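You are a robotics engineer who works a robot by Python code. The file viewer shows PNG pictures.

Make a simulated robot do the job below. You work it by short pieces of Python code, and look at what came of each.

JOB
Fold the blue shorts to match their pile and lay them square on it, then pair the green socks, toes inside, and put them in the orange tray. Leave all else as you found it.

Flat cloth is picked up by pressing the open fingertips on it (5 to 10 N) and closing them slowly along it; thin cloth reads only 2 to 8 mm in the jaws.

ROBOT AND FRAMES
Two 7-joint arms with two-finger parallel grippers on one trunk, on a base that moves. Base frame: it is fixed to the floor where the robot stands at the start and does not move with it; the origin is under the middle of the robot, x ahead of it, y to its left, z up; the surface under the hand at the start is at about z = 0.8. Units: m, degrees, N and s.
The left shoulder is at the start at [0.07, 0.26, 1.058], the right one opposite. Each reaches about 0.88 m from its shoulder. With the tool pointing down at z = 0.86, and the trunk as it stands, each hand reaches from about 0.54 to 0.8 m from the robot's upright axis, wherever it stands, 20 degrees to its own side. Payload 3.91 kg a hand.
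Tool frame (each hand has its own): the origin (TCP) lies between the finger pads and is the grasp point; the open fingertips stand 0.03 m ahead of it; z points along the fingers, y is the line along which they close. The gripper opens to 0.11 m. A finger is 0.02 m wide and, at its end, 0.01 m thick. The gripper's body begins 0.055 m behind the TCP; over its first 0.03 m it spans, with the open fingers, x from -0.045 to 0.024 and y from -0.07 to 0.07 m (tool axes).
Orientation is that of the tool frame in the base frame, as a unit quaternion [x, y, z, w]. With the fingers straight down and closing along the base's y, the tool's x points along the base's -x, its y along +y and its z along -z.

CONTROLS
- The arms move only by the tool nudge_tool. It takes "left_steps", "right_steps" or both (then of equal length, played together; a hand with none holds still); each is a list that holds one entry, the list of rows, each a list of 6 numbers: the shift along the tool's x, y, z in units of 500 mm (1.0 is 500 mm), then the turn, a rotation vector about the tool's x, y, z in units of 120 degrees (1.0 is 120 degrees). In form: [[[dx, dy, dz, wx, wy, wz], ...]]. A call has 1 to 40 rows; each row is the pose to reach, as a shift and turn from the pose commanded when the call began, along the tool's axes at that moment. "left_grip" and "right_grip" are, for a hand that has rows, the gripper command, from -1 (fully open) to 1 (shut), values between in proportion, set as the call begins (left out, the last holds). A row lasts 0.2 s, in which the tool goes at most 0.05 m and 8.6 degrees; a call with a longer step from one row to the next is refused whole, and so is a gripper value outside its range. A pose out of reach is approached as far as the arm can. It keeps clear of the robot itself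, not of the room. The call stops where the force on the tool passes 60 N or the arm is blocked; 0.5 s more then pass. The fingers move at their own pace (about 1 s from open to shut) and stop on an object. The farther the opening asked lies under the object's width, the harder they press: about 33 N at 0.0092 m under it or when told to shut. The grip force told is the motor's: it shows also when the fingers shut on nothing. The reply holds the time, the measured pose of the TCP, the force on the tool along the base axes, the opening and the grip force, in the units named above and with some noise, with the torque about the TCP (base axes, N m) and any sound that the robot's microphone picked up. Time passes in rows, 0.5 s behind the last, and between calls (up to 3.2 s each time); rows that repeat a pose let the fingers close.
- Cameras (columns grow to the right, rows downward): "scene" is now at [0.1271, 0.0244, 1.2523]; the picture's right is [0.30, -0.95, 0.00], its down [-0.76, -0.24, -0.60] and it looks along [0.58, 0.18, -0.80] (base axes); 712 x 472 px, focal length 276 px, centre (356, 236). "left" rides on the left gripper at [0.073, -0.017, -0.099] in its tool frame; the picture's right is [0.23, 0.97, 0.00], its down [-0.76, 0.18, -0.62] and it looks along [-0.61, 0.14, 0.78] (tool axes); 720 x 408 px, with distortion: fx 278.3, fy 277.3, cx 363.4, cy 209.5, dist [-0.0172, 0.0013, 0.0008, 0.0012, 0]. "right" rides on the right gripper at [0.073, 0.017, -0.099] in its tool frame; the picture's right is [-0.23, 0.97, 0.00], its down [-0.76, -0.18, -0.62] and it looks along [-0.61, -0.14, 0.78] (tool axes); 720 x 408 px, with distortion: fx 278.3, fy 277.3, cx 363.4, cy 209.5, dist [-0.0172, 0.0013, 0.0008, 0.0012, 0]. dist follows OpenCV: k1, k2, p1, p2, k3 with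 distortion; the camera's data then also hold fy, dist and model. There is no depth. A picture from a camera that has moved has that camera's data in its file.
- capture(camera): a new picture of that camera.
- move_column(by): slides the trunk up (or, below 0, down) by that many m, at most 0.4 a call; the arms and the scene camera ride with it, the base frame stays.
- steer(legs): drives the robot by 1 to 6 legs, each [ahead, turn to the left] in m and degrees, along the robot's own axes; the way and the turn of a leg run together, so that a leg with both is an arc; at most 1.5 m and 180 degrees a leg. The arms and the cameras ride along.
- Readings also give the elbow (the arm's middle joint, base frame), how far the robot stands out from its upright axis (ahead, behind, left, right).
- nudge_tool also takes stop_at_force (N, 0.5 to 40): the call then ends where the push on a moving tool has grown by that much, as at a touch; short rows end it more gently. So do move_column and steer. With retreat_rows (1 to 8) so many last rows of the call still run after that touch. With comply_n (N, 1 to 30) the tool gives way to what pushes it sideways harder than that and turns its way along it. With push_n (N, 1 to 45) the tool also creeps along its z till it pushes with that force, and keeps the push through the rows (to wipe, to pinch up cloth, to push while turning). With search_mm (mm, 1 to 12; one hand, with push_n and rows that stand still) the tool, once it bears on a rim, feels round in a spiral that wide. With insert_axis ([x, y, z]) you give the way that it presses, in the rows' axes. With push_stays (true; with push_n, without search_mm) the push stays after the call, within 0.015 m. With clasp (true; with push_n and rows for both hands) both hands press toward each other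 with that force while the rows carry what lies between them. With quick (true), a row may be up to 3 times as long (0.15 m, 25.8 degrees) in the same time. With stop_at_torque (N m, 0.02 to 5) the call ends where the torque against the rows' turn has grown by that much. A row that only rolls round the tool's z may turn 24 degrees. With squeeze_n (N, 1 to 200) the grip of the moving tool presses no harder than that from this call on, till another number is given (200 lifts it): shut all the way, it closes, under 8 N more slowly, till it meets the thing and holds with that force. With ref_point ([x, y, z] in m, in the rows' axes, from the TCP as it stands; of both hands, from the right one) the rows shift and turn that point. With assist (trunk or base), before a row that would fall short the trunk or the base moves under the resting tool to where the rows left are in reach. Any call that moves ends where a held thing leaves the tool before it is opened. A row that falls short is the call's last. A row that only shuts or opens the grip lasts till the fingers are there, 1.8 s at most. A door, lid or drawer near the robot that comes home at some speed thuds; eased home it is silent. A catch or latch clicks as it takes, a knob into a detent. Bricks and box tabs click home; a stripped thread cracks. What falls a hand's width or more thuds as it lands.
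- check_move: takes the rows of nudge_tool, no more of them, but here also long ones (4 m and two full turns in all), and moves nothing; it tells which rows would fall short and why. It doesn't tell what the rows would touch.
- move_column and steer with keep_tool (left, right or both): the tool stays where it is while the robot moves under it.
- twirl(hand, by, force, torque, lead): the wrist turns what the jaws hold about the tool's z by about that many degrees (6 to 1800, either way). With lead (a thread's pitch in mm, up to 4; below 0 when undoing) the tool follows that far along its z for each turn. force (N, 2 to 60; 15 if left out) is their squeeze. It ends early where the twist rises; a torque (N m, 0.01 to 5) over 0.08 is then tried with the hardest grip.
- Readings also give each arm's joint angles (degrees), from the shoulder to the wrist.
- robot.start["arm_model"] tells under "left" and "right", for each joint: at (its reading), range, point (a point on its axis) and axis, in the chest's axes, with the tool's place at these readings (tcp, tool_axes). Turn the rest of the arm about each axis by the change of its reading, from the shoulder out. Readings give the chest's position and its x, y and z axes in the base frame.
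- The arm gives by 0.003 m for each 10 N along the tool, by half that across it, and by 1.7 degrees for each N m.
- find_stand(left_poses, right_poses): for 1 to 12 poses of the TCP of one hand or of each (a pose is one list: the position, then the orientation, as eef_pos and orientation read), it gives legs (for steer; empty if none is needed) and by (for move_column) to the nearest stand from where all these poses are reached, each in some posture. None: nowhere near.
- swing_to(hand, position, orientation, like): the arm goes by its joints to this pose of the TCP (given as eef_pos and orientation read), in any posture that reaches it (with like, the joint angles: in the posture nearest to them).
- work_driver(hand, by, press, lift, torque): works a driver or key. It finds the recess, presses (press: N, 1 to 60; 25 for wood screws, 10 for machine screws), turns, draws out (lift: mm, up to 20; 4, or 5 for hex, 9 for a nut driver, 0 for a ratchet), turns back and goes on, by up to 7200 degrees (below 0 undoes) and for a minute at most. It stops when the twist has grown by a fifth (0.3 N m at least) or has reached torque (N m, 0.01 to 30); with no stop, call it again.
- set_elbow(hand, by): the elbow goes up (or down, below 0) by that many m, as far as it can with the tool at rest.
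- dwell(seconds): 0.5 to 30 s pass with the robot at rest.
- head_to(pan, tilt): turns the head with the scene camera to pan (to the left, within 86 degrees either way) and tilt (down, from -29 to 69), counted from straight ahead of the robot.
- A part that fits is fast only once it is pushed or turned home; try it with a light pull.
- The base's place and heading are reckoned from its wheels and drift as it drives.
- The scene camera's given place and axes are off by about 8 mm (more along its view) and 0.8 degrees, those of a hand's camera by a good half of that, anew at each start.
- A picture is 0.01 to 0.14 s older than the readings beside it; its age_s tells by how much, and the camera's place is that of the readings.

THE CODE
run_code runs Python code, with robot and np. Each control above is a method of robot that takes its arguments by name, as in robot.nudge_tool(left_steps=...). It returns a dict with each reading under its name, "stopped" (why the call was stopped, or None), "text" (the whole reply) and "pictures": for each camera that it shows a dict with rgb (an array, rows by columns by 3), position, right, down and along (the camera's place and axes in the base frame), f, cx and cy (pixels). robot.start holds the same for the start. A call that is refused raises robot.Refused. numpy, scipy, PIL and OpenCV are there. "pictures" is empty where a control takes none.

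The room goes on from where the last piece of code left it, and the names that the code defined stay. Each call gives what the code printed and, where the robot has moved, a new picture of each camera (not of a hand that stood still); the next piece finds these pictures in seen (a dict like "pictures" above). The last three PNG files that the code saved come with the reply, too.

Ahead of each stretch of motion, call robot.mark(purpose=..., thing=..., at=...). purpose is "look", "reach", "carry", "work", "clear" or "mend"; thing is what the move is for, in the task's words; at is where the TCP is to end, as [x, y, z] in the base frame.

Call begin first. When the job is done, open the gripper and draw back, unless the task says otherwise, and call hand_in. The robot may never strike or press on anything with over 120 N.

Request:
begin()

```text
The code runs in /workdir/runs/start0.
clock: 0.0
left_eef_pos: [0.4243, 0.4697, 0.9695]
left_orientation: [0.0, 1.0, -0.001, 0.0]
left_contact_force: [0.0, 0.0, 0.0]
left_moment: [0.0, 0.0, 0.0]
left_gripper_width: 0.11
left_finger_force: 0.2
left_joint angles: [-21.9, 130.6, 21.1, 112.6, -68.0, 31.5, 134.3]
left_elbow: [0.192, 0.54, 1.284]
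right_eef_pos: [0.3152, 0.0319, 0.9555]
right_orientation: [0.0, 1.0, 0.0, 0.0]
right_contact_force: [0.0, 0.0, 0.0]
right_moment: [0.0, 0.0, 0.0]
right_gripper_width: 0.11
right_finger_force: 0.1
right_joint angles: [125.0, -4.4, -89.2, 120.6, -68.7, 28.4, -139.3]
right_elbow: [0.377, -0.2, 1.273]
trunk travel left (down, up): [-0.568, 0.372]
robot x, y, heading: [-0.0033, -0.0026, -0.3]
stands out: [0.48, 0.28, 0.62, 0.32]
chest position: [0.0002, 0.0002, 1.0578]
chest axes: [[1.0, 0.0, -0.0001], [0.0, 1.0, -0.0002], [0.0001, 0.0002, 1.0]]
head pan, tilt: [17.4, 52.8]
at 0 s; pictures: scene, right, left
```

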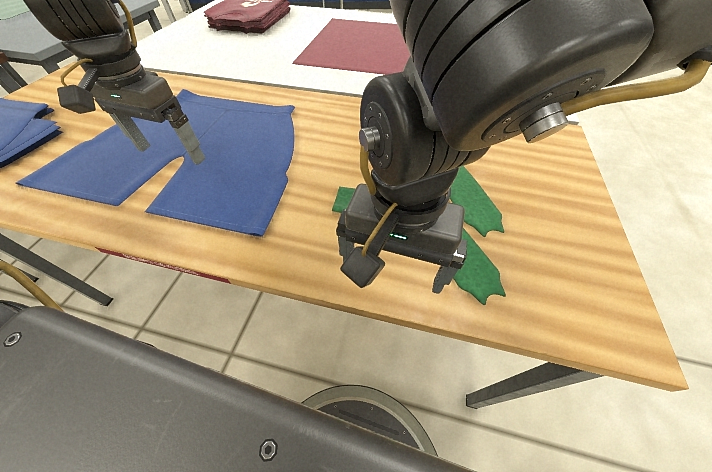

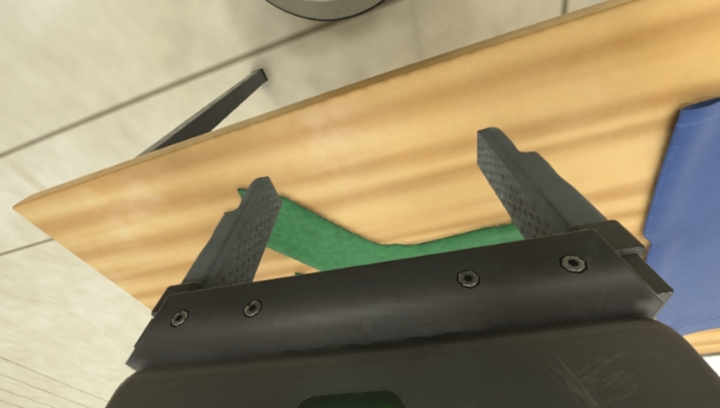

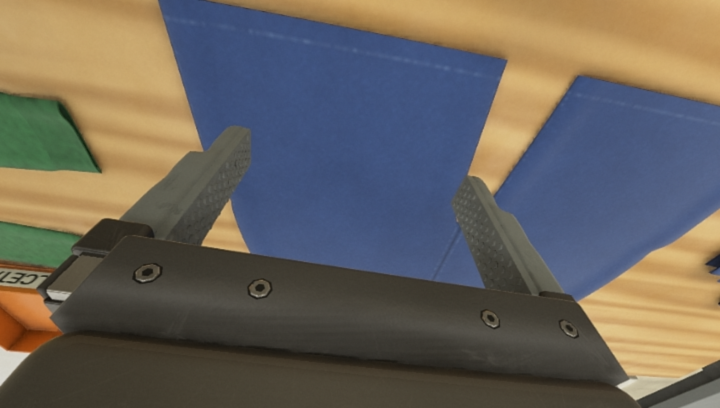

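```python
import json
s=robot.start
for k,v in s.items():
    if k=='pictures':
        for c,p in v.items():
            print(c,{kk:(vv if kk!='rgb' else vv.shape) for kk,vv in p.items()})
    else: print(k,v)
print([m for m in dir(robot) if not m.startswith('_')])
from PIL import Image
Image.fromarray(s['pictures']['scene']['rgb']).resize((1424,944),Image.LANCZOS).save('s0.png')
```

```text
stopped None
text clock: 0.0
left_eef_pos: [0.4243, 0.4697, 0.9695]
left_orientation: [0.0, 1.0, -0.001, 0.0]
left_contact_force: [0.0, 0.0, 0.0]
left_moment: [0.0, 0.0, 0.0]
left_gripper_width: 0.11
left_finger_force: 0.2
left_joint angles: [-21.9, 130.6, 21.1, 112.6, -68.0, 31.5, 134.3]
left_elbow: [0.192, 0.54, 1.284]
right_eef_pos: [0.3152, 0.0319, 0.9555]
right_orientation: [0.0, 1.0, 0.0, 0.0]
right_contact_force: [0.0, 0.0, 0.0]
right_moment: [0.0, 0.0, 0.0]
right_gripper_width: 0.11
right_finger_force: 0.1
right_joint angles: [125.0, -4.4, -89.2, 120.6, -68.7, 28.4, -139.3]
right_elbow: [0.377, -0.2, 1.273]
trunk travel left (down, up): [-0.568, 0.372]
robot x, y, heading: [-0.0033, -0.0026, -0.3]
stands out: [0.48, 0.28, 0.62, 0.32]
chest position: [0.0002, 0.0002, 1.0578]
chest axes: [[1.0, 0.0, -0.0001], [0.0, 1.0, -0.0002], [0.0001, 0.0002, 1.0]]
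head pan, tilt: [17.4, 52.8]
clock 0.0
left_eef_pos [0.4243, 0.4697, 0.9695]
left_orientation [0.0, 1.0, -0.001, 0.0]
left_contact_force [0.0, 0.0, 0.0]
left_moment [0.0, 0.0, 0.0]
left_gripper_width 0.11
left_finger_force 0.2
left_joint angles [-21.9, 130.6, 21.1, 112.6, -68.0, 31.5, 134.3]
left_elbow [0.192, 0.54, 1.284]
right_eef_pos [0.3152, 0.0319, 0.9555]
right_orientation [0.0, 1.0, 0.0, 0.0]
right_contact_force [0.0, 0.0, 0.0]
right_moment [0.0, 0.0, 0.0]
right_gripper_width 0.11
right_finger_force 0.1
right_joint angles [125.0, -4.4, -89.2, 120.6, -68.7, 28.4, -139.3]
right_elbow [0.377, -0.2, 1.273]
trunk travel left (down, up) [-0.568, 0.372]
robot x, y, heading [-0.0033, -0.0026, -0.3]
stands out [0.48, 0.28, 0.62, 0.32]
chest position [0.0002, 0.0002, 1.0578]
chest axes [[1.0, 0.0, -0.0001], [0.0, 1.0, -0.0002], [0.0001, 0.0002, 1.0]]
head pan, tilt [17.4, 52.8]
scene {'position': array([0.1271, 0.0244, 1.2523]), 'right': array([ 2.998e-01, -9.540e-01,  2.000e-04]), 'down': array([-0.7604, -0.2391, -0.6038]), 'along': array([ 0.5761,  0.1809, -0.7971]), 'f': 275.8, 'cx': 356.0, 'cy': 236.0, 'age_s': 0.026, 'rgb': (472, 712, 3)}
right {'position': array([0.2422, 0.0487, 1.0542]), 'right': array([ 2.274e-01,  9.738e-01, -1.000e-04]), 'down': array([ 0.762 , -0.1779,  0.6228]), 'along': array([ 0.6064, -0.1416, -0.7824]), 'f': 278.3, 'cx': 363.4, 'cy': 209.5, 'fy': 277.3, 'dist': array([-0.0172,  0.0013,  0.0008,  0.0012,  0.    ]), 'model': 'radial', 'age_s': 0.05, 'rgb': (408, 720, 3)}
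left {'position': array([0.3507, 0.4529, 1.0685]), 'right': array([-0.2273,  0.9738, -0.0016]), 'down': array([0.7619, 0.1789, 0.6225]), 'along': array([ 0.6066,  0.1403, -0.7826]), 'f': 278.3, 'cx': 363.4, 'cy': 209.5, 'fy': 277.3, 'dist': array([-0.0172,  0.0013,  0.0008,  0.0012,  0.    ]), 'model': 'radial', 'age_s': 0.028, 'rgb': (408, 720, 3)}
arm_model {'left': {'at': [-21.85, 130.61, 21.14, 112.63, -68.0, 31.53, 134.34], 'range': [[-66.0, 170.0], [-23.0, 147.0], [-147.0, 147.0], [2.0, 144.0], [-84.0, 84.0], [-115.0, 115.0], [-172.0, 172.0]], 'point': [[0.0699, 0.1875, 0.0001], [0.0699, 0.2599, 0.0001], [0.0973, 0.3461, 0.0687], [0.1915, 0.5398, 0.226], [0.3956, 0.4407, 0.1683], [0.424, 0.4696, 0.1022], [0.424, 0.4695, 0.0472]], 'axis': [[0.0, -1.0, -0.0002], [0.9282, 0.0001, -0.3721], [-0.2422, -0.759, -0.6044], [0.0714, 0.6073, -0.7913], [-0.5959, -0.6102, -0.5221], [-0.7149, 0.6992, -0.0013], [-0.0003, 0.0016, 1.0]], 'slides': [False, False, False, False, False, False, False], 'tcp': [0.424, 0.4693, -0.0878], 'tool_axes': [[-1.0, 0.0004, -0.0003], [0.0004, 1.0, -0.0016], [0.0003, -0.0016, -1.0]]}, 'right': {'at': [124.99, -4.4, -89.25, 120.59, -68.71, 28.38, -139.29], 'range': [[-66.0, 170.0], [-23.0, 147.0], [-147.0, 147.0], [2.0, 144.0], [-84.0, 84.0], [-115.0, 115.0], [-172.0, 172.0]], 'point': [[0.0699, -0.188, 0.0], [0.0699, -0.2604, 0.0], [0.1626, -0.2517, 0.0649], [0.3767, -0.2005, 0.2154], [0.2869, 0.0074, 0.156], [0.3149, 0.0314, 0.0878], [0.3149, 0.0314, 0.0328]], 'axis': [[0.0, -1.0, -0.0002], [0.5736, 0.0002, -0.8191], [0.8167, 0.0765, 0.5719], [-0.5727, -0.0133, 0.8197], [0.6673, 0.5732, 0.4755], [-0.6516, 0.7585, 0.0], [0.0001, 0.0001, -1.0]], 'slides': [False, False, False, False, False, False, False], 'tcp': [0.3149, 0.0314, -0.1022], 'tool_axes':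 [[-1.0, 0.0007, -0.0001], [0.0007, 1.0, 0.0001], [0.0001, 0.0001, -1.0]]}}
['Refused', 'start']
at 0 s; pictures: s0.png
```

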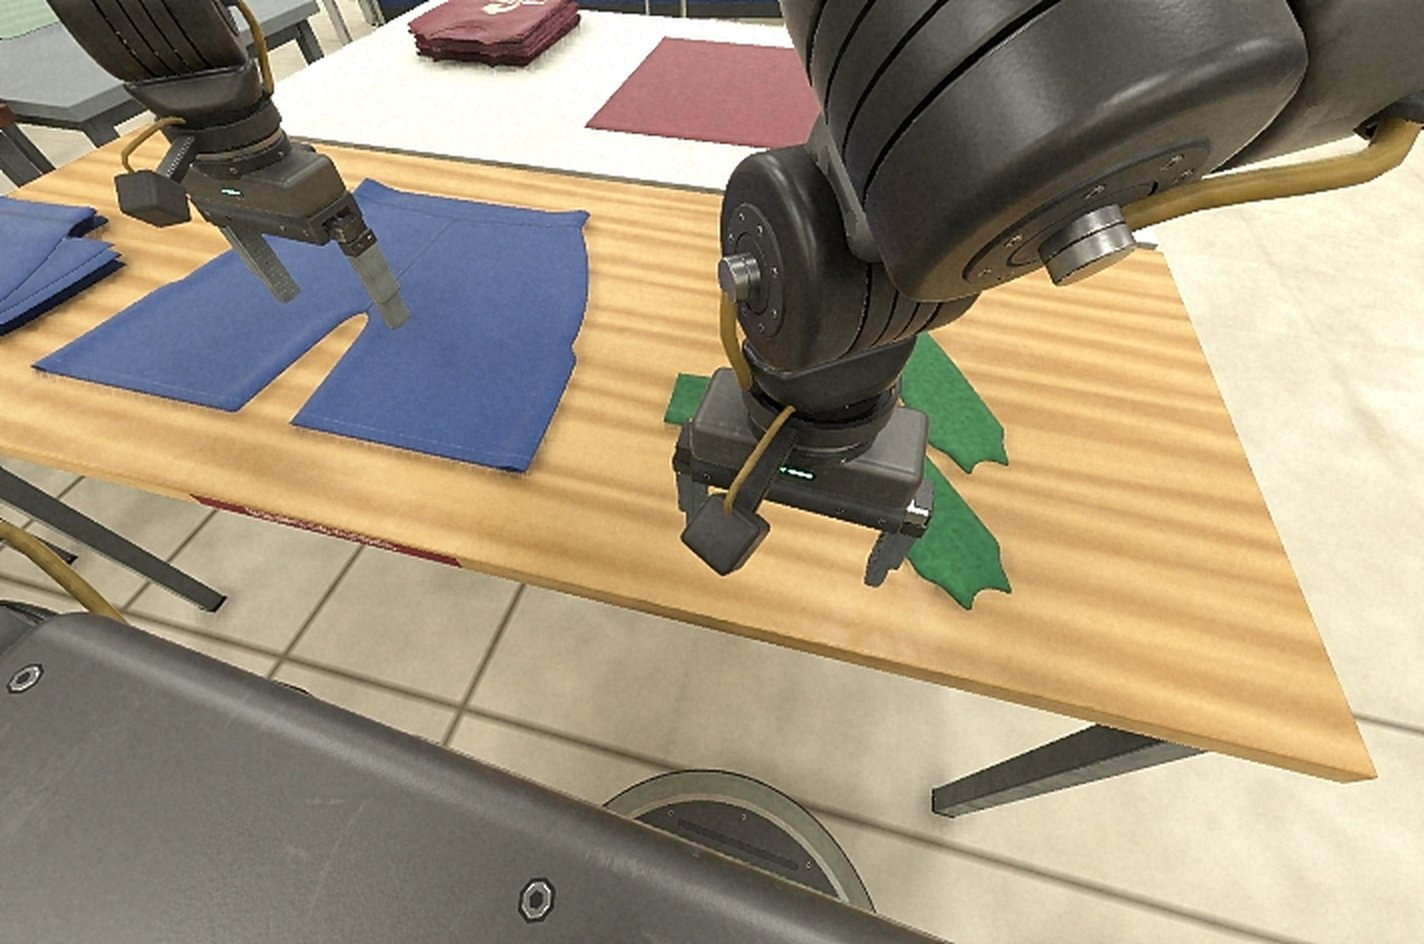

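```python
import numpy as np, cv2
from PIL import Image, ImageDraw
from scipy.spatial.transform import Rotation as Rot
def ray(p,u,v):
    if 'dist' in p:
        K=np.array([[p['f'],0,p['cx']],[0,p['fy'],p['cy']],[0,0,1]])
        x,y=cv2.undistortPoints(np.array([[[u,v]]],float),K,np.array(p['dist'],float))[0,0]
    else:
        x=(u-p['cx'])/p['f']; y=(v-p['cy'])/p['f']
    return np.array(p['along'])+x*np.array(p['right'])+y*np.array(p['down'])
def onz(p,u,v,z=0.8):
    d=ray(p,u,v); o=np.array(p['position']); return o+d*(z-o[2])/d[2]
def proj(p,P):
    P=np.asarray(P,float); d=P-np.array(p['position'])
    zz=d@np.array(p['along']); x=d@np.array(p['right'])/zz; y=d@np.array(p['down'])/zz
    if 'dist' in p:
        k1,k2,p1,p2,k3=p['dist']; r2=x*x+y*y; rad=1+k1*r2+k2*r2*r2
        x,y=x*rad+2*p1*x*y+p2*(r2+2*x*x), y*rad+p1*(r2+2*y*y)+2*p2*x*y
    u=p['cx']+p['f']*x; v=p['cy']+p.get('fy',p['f'])*y
    u=np.where(zz>0.01,u,-1e4)
    return np.stack([u,v],-1)
def ortho(p,x0,x1,y0,y1,z=0.8,res=0.001,name=None,grid=0.05):
    # picture: up = +x, left = +y
    xs=np.arange(x1,x0,-res); ys=np.arange(y1,y0,-res)
    X,Y=np.meshgrid(xs,ys,indexing='ij')
    uv=proj(p,np.stack([X,Y,np.full_like(X,z)],-1)).astype(np.float32)
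    im=cv2.remap(np.ascontiguousarray(p['rgb']),uv[...,0],uv[...,1],cv2.INTER_CUBIC)
    if name:
        I=Image.fromarray(im); D=ImageDraw.Draw(I,'RGBA')
        if grid:
            for gx in np.arange(np.ceil(x0/grid)*grid,x1,grid):
                r=(x1-gx)/res; D.line([(0,r),(I.width,r)],fill=(255,255,255,70)); D.text((2,r),'%.2f'%gx,fill=(255,0,0,255))
            for gy in np.arange(np.ceil(y0/grid)*grid,y1,grid):
                c=(y1-gy)/res; D.line([(c,0),(c,I.height)],fill=(255,255,255,70)); D.text((c+2,2),'%.2f'%gy,fill=(255,0,0,255))
        I.save(name)
    return im
def crop(p,u0,v0,u1,v1,k,name):
    Image.fromarray(p['rgb'][v0:v1,u0:u1]).resize(((u1-u0)*k,(v1-v0)*k),Image.LANCZOS).save(name)
P0=robot.start['pictures']
robot.mark(purpose='look',thing='pile of blue shorts',at=[0.4243,0.4697,0.9695])
r=robot.head_to(pan=58,tilt=36)
print(r['text']); print(r.keys())
c=robot.capture(camera='scene'); P1=c['pictures']['scene']
Image.fromarray(P1['rgb']).resize((1424,944),Image.LANCZOS).save('s1.png')
ortho(P1,0.2,0.95,0.1,1.3,name='o1.png')
```

```text
clock: 1.5
left_eef_pos: [0.4243, 0.4697, 0.9695]
left_orientation: [0.0, 1.0, -0.001, 0.0]
left_contact_force: [0.0, 0.1, 0.1]
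left_moment: [-0.01, 0.0, 0.0]
left_gripper_width: 0.11
left_finger_force: 0.1
left_joint angles: [-21.9, 130.6, 21.1, 112.6, -68.0, 31.5, 134.3]
left_elbow: [0.192, 0.54, 1.284]
right_eef_pos: [0.3152, 0.0319, 0.9555]
right_orientation: [0.0, 1.0, 0.0, 0.0]
right_contact_force: [0.1, 0.1, 0.0]
right_moment: [-0.01, 0.01, 0.0]
right_gripper_width: 0.11
right_finger_force: 0.1
right_joint angles: [125.0, -4.4, -89.2, 120.6, -68.7, 28.4, -139.3]
right_elbow: [0.377, -0.2, 1.273]
trunk travel left (down, up): [-0.568, 0.372]
robot x, y, heading: [-0.0033, -0.0026, -0.3]
stands out: [0.48, 0.28, 0.62, 0.32]
chest position: [0.0002, 0.0003, 1.0578]
chest axes: [[1.0, 0.0, -0.0001], [0.0, 1.0, -0.0002], [0.0001, 0.0002, 1.0]]
head pan, tilt: [57.9, 36.0]
dict_keys(['stopped', 'text', 'clock', 'left_eef_pos', 'left_orientation', 'left_contact_force', 'left_moment', 'left_gripper_width', 'left_finger_force', 'left_joint angles', 'left_elbow', 'right_eef_pos', 'right_orientation', 'right_contact_force', 'right_moment', 'right_gripper_width', 'right_finger_force', 'right_joint angles', 'right_elbow', 'trunk travel left (down, up)', 'robot x, y, heading', 'stands out', 'chest position', 'chest axes', 'head pan, tilt', 'pictures'])
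at 1 s; pictures: scene, s1.png, o1.png
```

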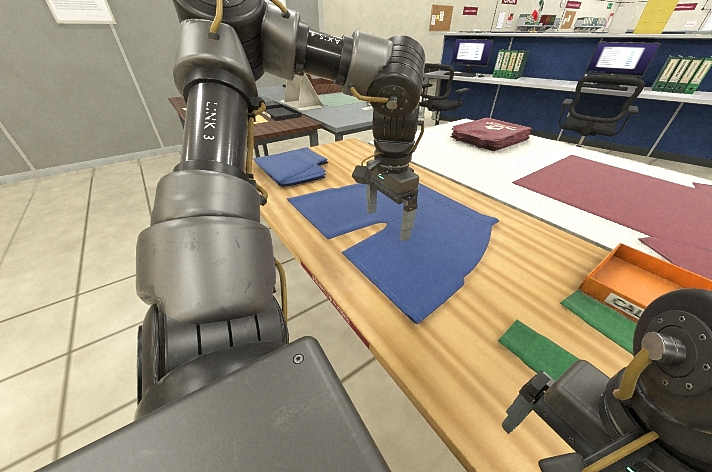

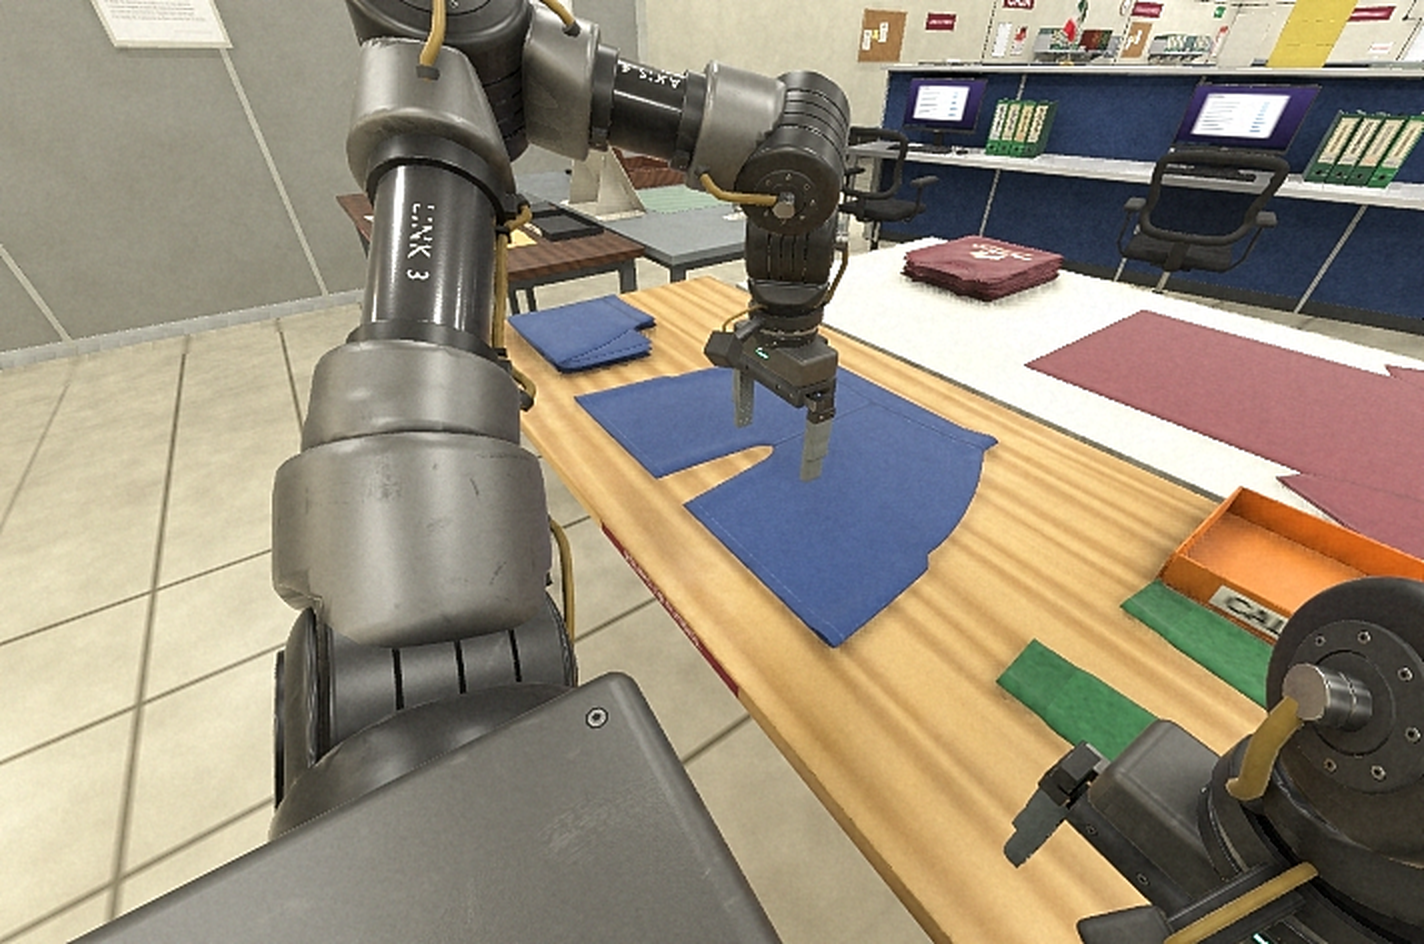

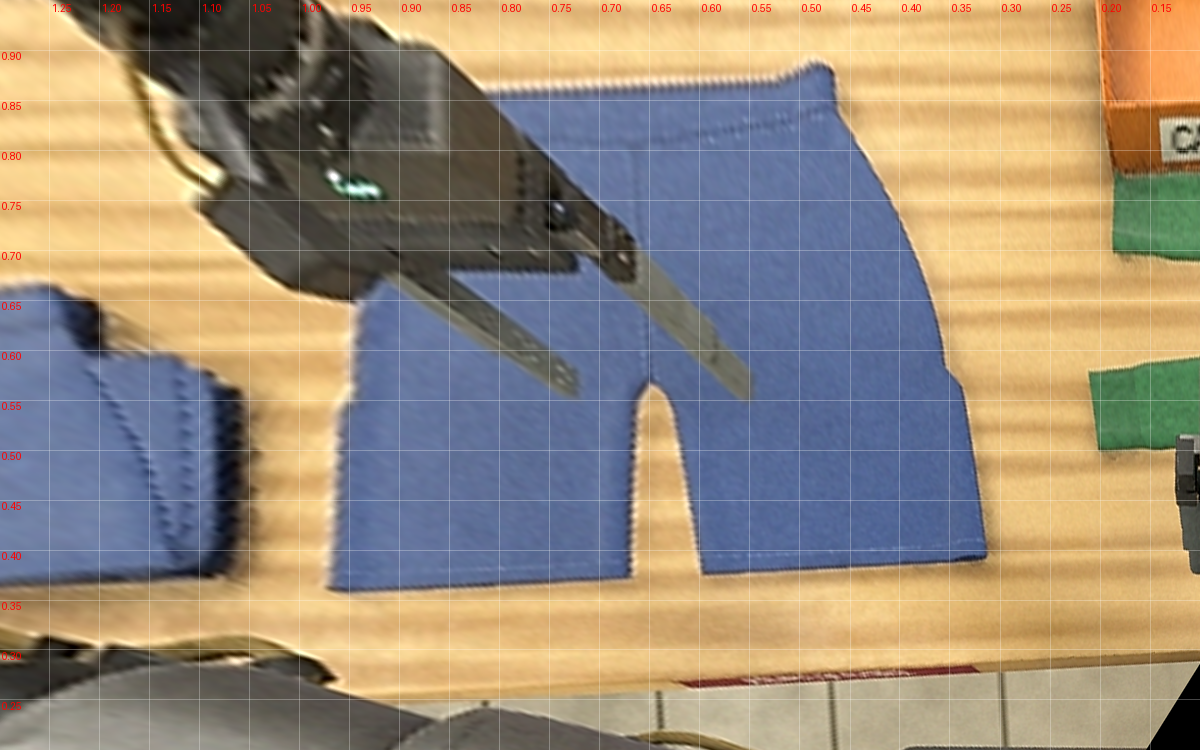

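```python
def tri(obs):
    A=np.zeros((3,3)); b=np.zeros(3)
    for p,u,v in obs:
        d=ray(p,u,v); d/=np.linalg.norm(d); M=np.eye(3)-np.outer(d,d); A+=M; b+=M@np.array(p['position'])
    X=np.linalg.solve(A,b)
    return X.round(4),[ (proj(p,X)-[u,v]).round(1) for p,u,v in obs]
print({k:v for k,v in P1.items() if k!='rgb'})
print(tri([(P0['scene'],146,212),(P0['left'],507,60),(P1,342,252.5)]))
print(tri([(P0['scene'],118.5,205.5),(P0['left'],579,75),(P1,328,239)]))
print(tri([(P0['scene'],263,236),(P0['right'],678,109),(P1,417.5,323.5)]))
print(tri([(P0['scene'],688,388),(P0['right'],13,207)]))
print(tri([(P0['scene'],339.5,187),(P0['left'],102,172),(P1,517,319.5)]))
crop(P1,240,130,360,205,10,'c1.png')
crop(P0['scene'],0,80,100,180,9,'c2.png')
ortho(P1,0.2,0.95,0.9,1.7,z=0.82,name='o1.png')
```

```text
{'position': array([0.1012, 0.0816, 1.2784]), 'right': array([ 0.8475, -0.5308,  0.    ]), 'down': array([-0.3123, -0.4988, -0.8085]), 'along': array([ 0.4291,  0.6852, -0.5885]), 'f': 275.8, 'cx': 356.0, 'cy': 236.0, 'age_s': 0.034}
(array([0.3695, 0.5769, 0.813 ]), [array([-2.5,  0.1]), array([-2.5,  2.4]), array([0.6, 0.7])])
(array([0.3637, 0.6403, 0.8188]), [array([-2.7,  0.1]), array([0.1, 1.1]), array([1.3, 0.9])])
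(array([0.3918, 0.3094, 0.8029]), [array([-1.5,  0.9]), array([-0.6,  4.4]), array([0.2, 1.1])])
(array([ 0.345 , -0.4348,  0.7815]), [array([ 0.3, -1.2]), array([-0.5, -1.4])])
(array([0.5696, 0.2063, 0.8082]), [array([-1.1,  1. ]), array([-0.5,  2.1]), array([1. , 0.6])])
at 1 s; pictures: c1.png, c2.png, o1.png
```

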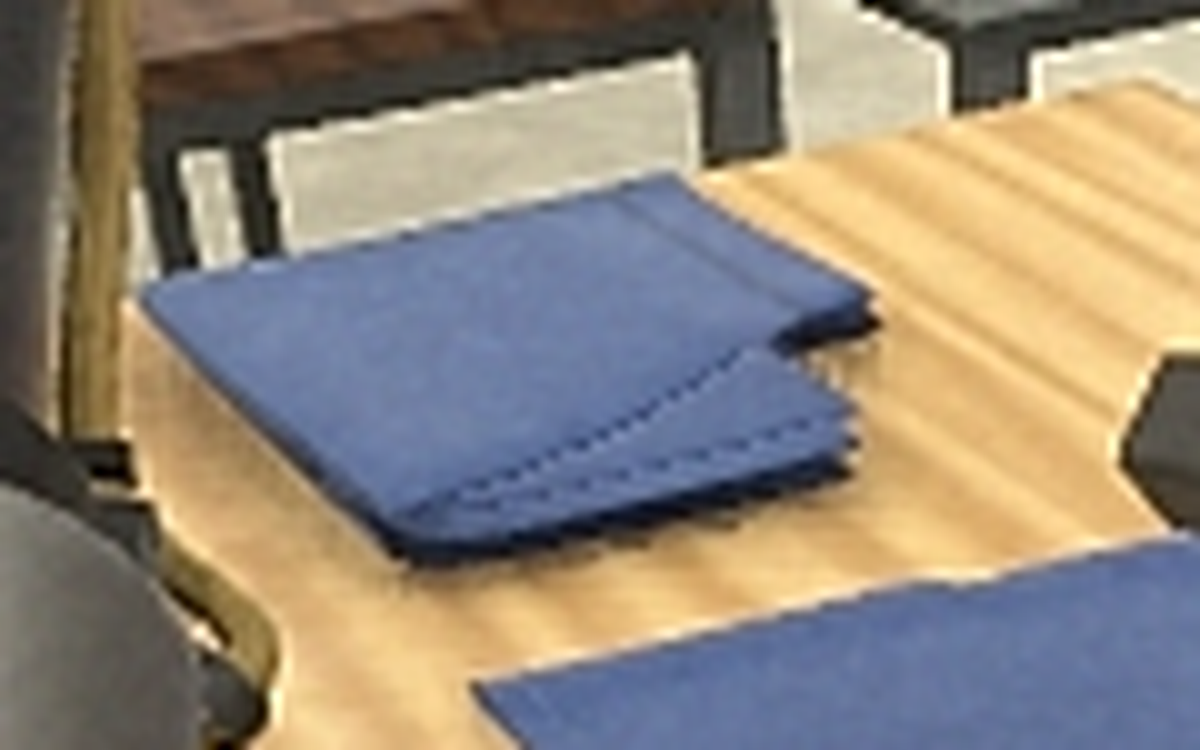

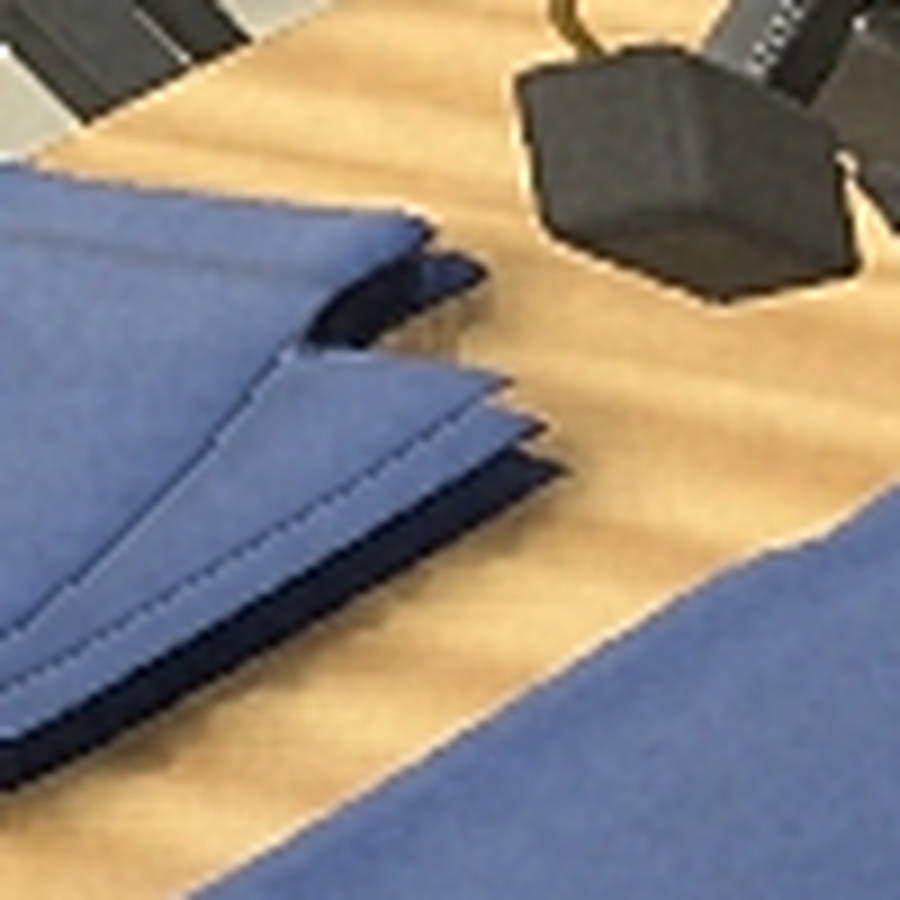

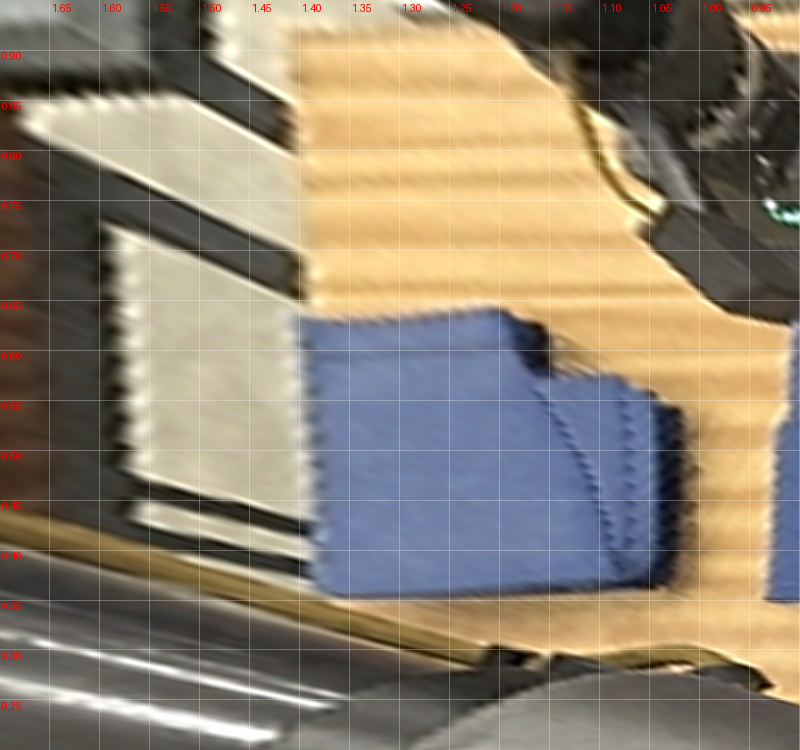

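```python
AM=robot.start['arm_model']
def fk(h,q):
    m=AM[h]; Rm=np.eye(3); t=np.zeros(3); pts=[]; axs=[]
    for i in range(7):
        p=np.array(m['point'][i]); a=np.array(m['axis'][i]); a=a/np.linalg.norm(a)
        pts.append(Rm@p+t); axs.append(Rm@a)
        th=np.radians(q[i]-m['at'][i]); K=np.array([[0,-a[2],a[1]],[a[2],0,-a[0]],[-a[1],a[0],0]])
        Ri=np.eye(3)+np.sin(th)*K+(1-np.cos(th))*K@K
        t=Rm@(p-Ri@p)+t; Rm=Rm@Ri
    return Rm@np.array(m['tcp'])+t, Rm@np.array(m['tool_axes']).T, np.array(pts), np.array(axs)
for h in ['left','right']:
    for e in [2,10,20,40,144]:
        q=[0,0,0,e,0,0,0]; p,R_,pts,_=fk(h,q); print(h,e,np.linalg.norm(pts[5]-pts[1]).round(3),p.round(3))
    print(fk(h,[0,0,0,0,0,0,0])[2].round(3)); print(fk(h,[0,0,0,0,0,0,0])[1].round(2))
print('screw',tri([(P0['scene'],12,339),(P1,299,358)]))
for uv in [(315,337),(395,471),(40,471)]: print(onz(P1,*uv,z=1.14).round(3))
for z in [0.80,0.81]:
    print('edge',z,[onz(P1,*uv,z=z).round(3) for uv in [(262,207),(302,261),(370,345),(470,465)]],[onz(P0['scene'],*uv,z=z).round(3) for uv in [(96,247),(232,280),(688,388)]])
D=[0,1,0,0]
print(robot.find_stand(left_poses=[[0.84,0.83,0.84]+D],right_poses=[[0.40,0.33,0.84]+D]))
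print(robot.find_stand(left_poses=[[0.95,0.26,0.84]+D]))
print(robot.find_stand(left_poses=[[1.05,0.26,0.84]+D]))
```

```text
left 2 0.689 [ 0.087  0.26  -0.879]
left 10 0.691 [ 0.157  0.26  -0.876]
left 20 0.688 [ 0.243  0.26  -0.858]
left 40 0.668 [ 0.398  0.26  -0.781]
left 144 0.279 [0.42  0.26  0.008]
[[ 0.07   0.188  0.   ]
 [ 0.07   0.26   0.   ]
 [ 0.07   0.26  -0.113]
 [ 0.101  0.26  -0.378]
 [ 0.07   0.26  -0.61 ]
 [ 0.07   0.26  -0.688]
 [ 0.07   0.26  -0.743]]
[[-1. -0.  0.]
 [-0.  1.  0.]
 [-0.  0. -1.]]
right 2 0.689 [ 0.088 -0.26  -0.879]
right 10 0.691 [ 0.157 -0.26  -0.876]
right 20 0.688 [ 0.243 -0.26  -0.858]
right 40 0.668 [ 0.398 -0.26  -0.781]
right 144 0.279 [ 0.42  -0.26   0.008]
[[ 0.07  -0.188  0.   ]
 [ 0.07  -0.26  -0.   ]
 [ 0.07  -0.26  -0.114]
 [ 0.101 -0.26  -0.378]
 [ 0.07  -0.26  -0.61 ]
 [ 0.07  -0.26  -0.688]
 [ 0.07  -0.26  -0.743]]
[[-1. -0.  0.]
 [-0.  1.  0.]
 [-0.  0. -1.]]
screw (array([0.1181, 0.166 , 1.1394]), [array([ 0.1, -0.2]), array([-0.1,  0.1])])
[0.131 0.173 1.14 ]
[0.132 0.102 1.14 ]
[0.014 0.176 1.14 ]
edge 0.8 [array([0.266, 0.954, 0.8  ]), array([0.271, 0.619, 0.8  ]), array([0.285, 0.325, 0.8  ]), array([0.299, 0.101, 0.8  ])] [array([0.272, 0.614, 0.8  ]), array([0.289, 0.314, 0.8  ]), array([ 0.334, -0.416,  0.8  ])]
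edge 0.81 [array([0.262, 0.936, 0.81 ]), array([0.267, 0.608, 0.81 ]), array([0.281, 0.319, 0.81 ]), array([0.295, 0.101, 0.81 ])] [array([0.269, 0.601, 0.81 ]), array([0.286, 0.307, 0.81 ]), array([ 0.33 , -0.406,  0.81 ])]
{'stopped': None, 'text': 'legs: [[0.0, 71.6], [0.4743, 0.0], [0.0, -101.6]]\nby: 0.0', 'legs': [[0.0, 71.6], [0.4743, 0.0], [0.0, -101.6]], 'by': 0.0, 'pictures': {}}
{'stopped': None, 'text': 'legs: [[0.3, 0.0], [0.0, -15.0]]\nby: 0.0', 'legs': [[0.3, 0.0], [0.0, -15.0]], 'by': 0.0, 'pictures': {}}
{'stopped': None, 'text': 'legs: [[0.3, 0.0], [0.0, -15.0]]\nby: 0.0', 'legs': [[0.3, 0.0], [0.0, -15.0]], 'by': 0.0, 'pictures': {}}
at 1 s; pictures: scene
```

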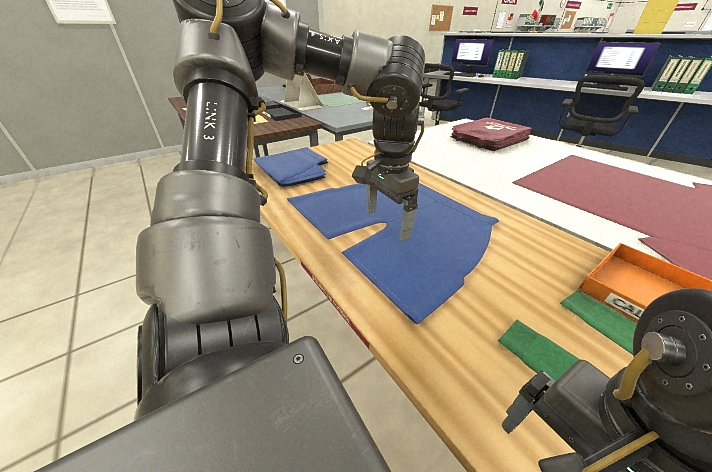

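```python
from scipy.optimize import least_squares
RD=np.diag([-1.,1,-1])
def Rz(a): return Rot.from_euler('z',a,degrees=True).as_matrix()
def Rx(a): return Rot.from_euler('x',a,degrees=True).as_matrix()
def Ry(a): return Rot.from_euler('y',a,degrees=True).as_matrix()
def segd(p1,q1,p2,q2,n=9):
    t=np.linspace(0,1,n)[:,None]; A=p1+(q1-p1)*t; d=q2-p2
    s=np.clip((A-p2)@d/(d@d+1e-12),0,1)[:,None]
    return np.linalg.norm(A-(p2+s*d),axis=1).min()
def caps(h,q):
    p,R_,pts,_=fk(h,q)
    b=p-0.085*R_[:,2]
    return [(pts[1],pts[3],0.065),(pts[3],pts[5],0.055),(pts[5],b,0.055),(b-0.05*R_[:,1],b+0.05*R_[:,1],0.04),(b,p-0.105*R_[:,2]+0.08*R_[:,0],0.03)]
def bodyd(h,q):
    m=1
    for a,b,r_ in caps(h,q)[1:]:
        for t in np.linspace(0,1,6):
            P=a+(b-a)*t
            d=np.maximum(np.abs(P-[0,0,-0.06])-[0.131,0.175,0.15],0); m=min(m,np.linalg.norm(d)-r_)
            m=min(m,np.hypot(P[0],P[1])-0.12-r_)
    return m
def armd(ql,qr):
    return min(segd(a,b,c,d)-r1-r2 for a,b,r1 in caps('left',ql) for c,d,r2 in caps('right',qr))
def ik(h,P,R_,stand,q0=None,w=0.002):
    xa,ya,hd,zc=stand
    p=Rz(-hd)@(np.array(P)-[xa,ya,zc]); Rt=Rz(-hd)@R_
    rg=np.array(AM[h]['range']); q0=np.array(AM[h]['at'] if q0 is None else q0,float)
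    def f(q):
        pp,RR,pts,_=fk(h,q)
        return np.r_[(pp-p),0.3*Rot.from_matrix(Rt.T@RR).as_rotvec(),w*np.radians(q-q0)*0.3]
    s=least_squares(f,np.clip(q0,rg[:,0]+3,rg[:,1]-3),bounds=(rg[:,0]+2,rg[:,1]-2),max_nfev=60)
    e=f(s.x); return s.x,np.linalg.norm(e[:3]),np.degrees(np.linalg.norm(e[3:6])/0.3)
print('left waist',onz(P0['scene'],183,90,0.805),'right waist',onz(P0['scene'],294,106,0.805))
def rep(tag,stand,L,Rr,ql=None,qr=None):
    a=ik('left',L[0],L[1],stand,ql); b=ik('right',Rr[0],Rr[1],stand,qr)
    print(tag,stand,'L',a[0].round(),'%.3f %.1f'%a[1:],'R',b[0].round(),'%.3f %.1f'%b[1:],'arm %.3f body %.3f %.3f'%(armd(a[0],b[0]),bodyd('left',a[0]),bodyd('right',b[0])))
    return a[0],b[0]
for ya in [0.78,0.88]:
  for zc in [1.10,1.2]:
    for hd in [0,-15]:
        ql,qr=rep('start',(0.07,ya,hd,zc),([0.80,0.82,0.835],Rz(4)@Ry(-15)@RD),([0.40,0.925,0.835],Rz(4)@RD))
    for hd in [-45,-55]:
        rep('end  ',(0.07,ya,hd,zc),([0.82,0.52,0.84],Rz(4)@Ry(-25)@RD),([0.43,0.37,0.84],Rz(4)@Rx(25)@RD),ql,qr)
```

```text
left waist [0.86753368 0.87282629 0.805     ] right waist [0.88384953 0.46779096 0.805     ]
start (0.07, 0.78, 0, 1.1) L [-64. 145.  55. 105. -38.  -1. 161.] 0.212 22.3 R [  95.  -21.  -94.   97.  -82.    3. -156.] 0.011 2.0 arm 0.102 body 0.308 0.094
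start (0.07, 0.78, -15, 1.1) L [-64. 145.  48.  98. -46.   1. 169.] 0.103 12.5 R [  91.  -21.  -91.   98.  -78.   -0. -170.] 0.064 10.6 arm 0.150 body 0.317 0.077
end   (0.07, 0.78, -45, 1.1) L [-64. 145.  45.  80. -54.   4. 170.] 0.098 16.5 R [  77.  -11. -141.    5.   82.  113. -135.] 0.045 4.4 arm 0.299 body 0.317 0.236
end   (0.07, 0.78, -55, 1.1) L [-64. 141.  41.  74. -61.   8. 170.] 0.068 13.3 R [  78.  -20. -145.    4.   82.  110. -136.] 0.007 1.9 arm 0.292 body 0.327 0.220
start (0.07, 0.78, 0, 1.2) L [-64. 145.  45. 107. -30.  -4. 161.] 0.259 21.7 R [  79.  -21. -100.   89.  -82.  -10. -164.] 0.011 2.2 arm 0.102 body 0.310 0.103
start (0.07, 0.78, -15, 1.2) L [-64. 145.  36. 101. -32.  -2. 170.] 0.152 13.8 R [  74.  -21.  -96.   96.  -82.  -18. -170.] 0.068 10.5 arm 0.176 body 0.319 0.065
end   (0.07, 0.78, -45, 1.2) L [-64. 145.  31.  87. -38.   2. 170.] 0.140 22.3 R [ 117.  -16. -145.   97.  -11.   22. -170.] 0.145 33.9 arm 0.236 body 0.320 0.220
end   (0.07, 0.78, -55, 1.2) L [-64. 133.  30.  87. -42.  -2. 170.] 0.107 19.8 R [  71.  -18. -145.    4.   82.  111. -139.] 0.048 8.2 arm 0.345 body 0.346 0.210
start (0.07, 0.88, 0, 1.1) L [-64. 145.  58. 109. -36.  -2. 165.] 0.275 27.5 R [ 107.  -12. -107.  117.  -65.    6. -146.] 0.000 0.0 arm 0.125 body 0.300 0.089
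start (0.07, 0.88, -15, 1.1) L [-64. 145.  52. 101. -43.   0. 170.] 0.162 19.1 R [  95.  -21.  -94.  103.  -82.    3. -165.] 0.008 1.4 arm 0.152 body 0.315 0.075
end   (0.07, 0.88, -45, 1.1) L [-64. 145.  48.  82. -50.   2. 170.] 0.154 22.7 R [  98.   14.  -94.  133.  -82.  -12. -170.] 0.212 42.2 arm 0.341 body 0.317 0.149
end   (0.07, 0.88, -55, 1.1) L [-64. 145.  43.  71. -58.   9. 170.] 0.106 17.1 R [  80.  -12. -145.    4.   73.  109. -151.] 0.031 1.5 arm 0.331 body 0.317 0.240
start (0.07, 0.88, 0, 1.2) L [-64. 145.  49. 111. -29.  -5. 164.] 0.320 26.3 R [  95.  -15. -118.  110.  -61.   -5. -151.] 0.000 0.0 arm 0.133 body 0.301 0.099
start (0.07, 0.88, -15, 1.2) L [-64. 145.  41. 104. -32.  -3. 170.] 0.209 19.4 R [  80.  -21. -101.   97.  -82.  -11. -170.] 0.010 1.7 arm 0.155 body 0.316 0.080
end   (0.07, 0.88, -45, 1.2) L [-64. 145.  36.  87. -37.  -1. 170.] 0.197 26.5 R [  72.   -1. -145.    4.   82.  107. -147.] 0.040 5.6 arm 0.381 body 0.319 0.241
end   (0.07, 0.88, -55, 1.2) L [-64. 144.  31.  79. -44.   7. 170.] 0.151 23.9 R [  73.  -11. -145.    4.   82.  109. -146.] 0.080 4.8 arm 0.370 body 0.322 0.229
at 1 s; pictures: none, as the robot has not moved
```

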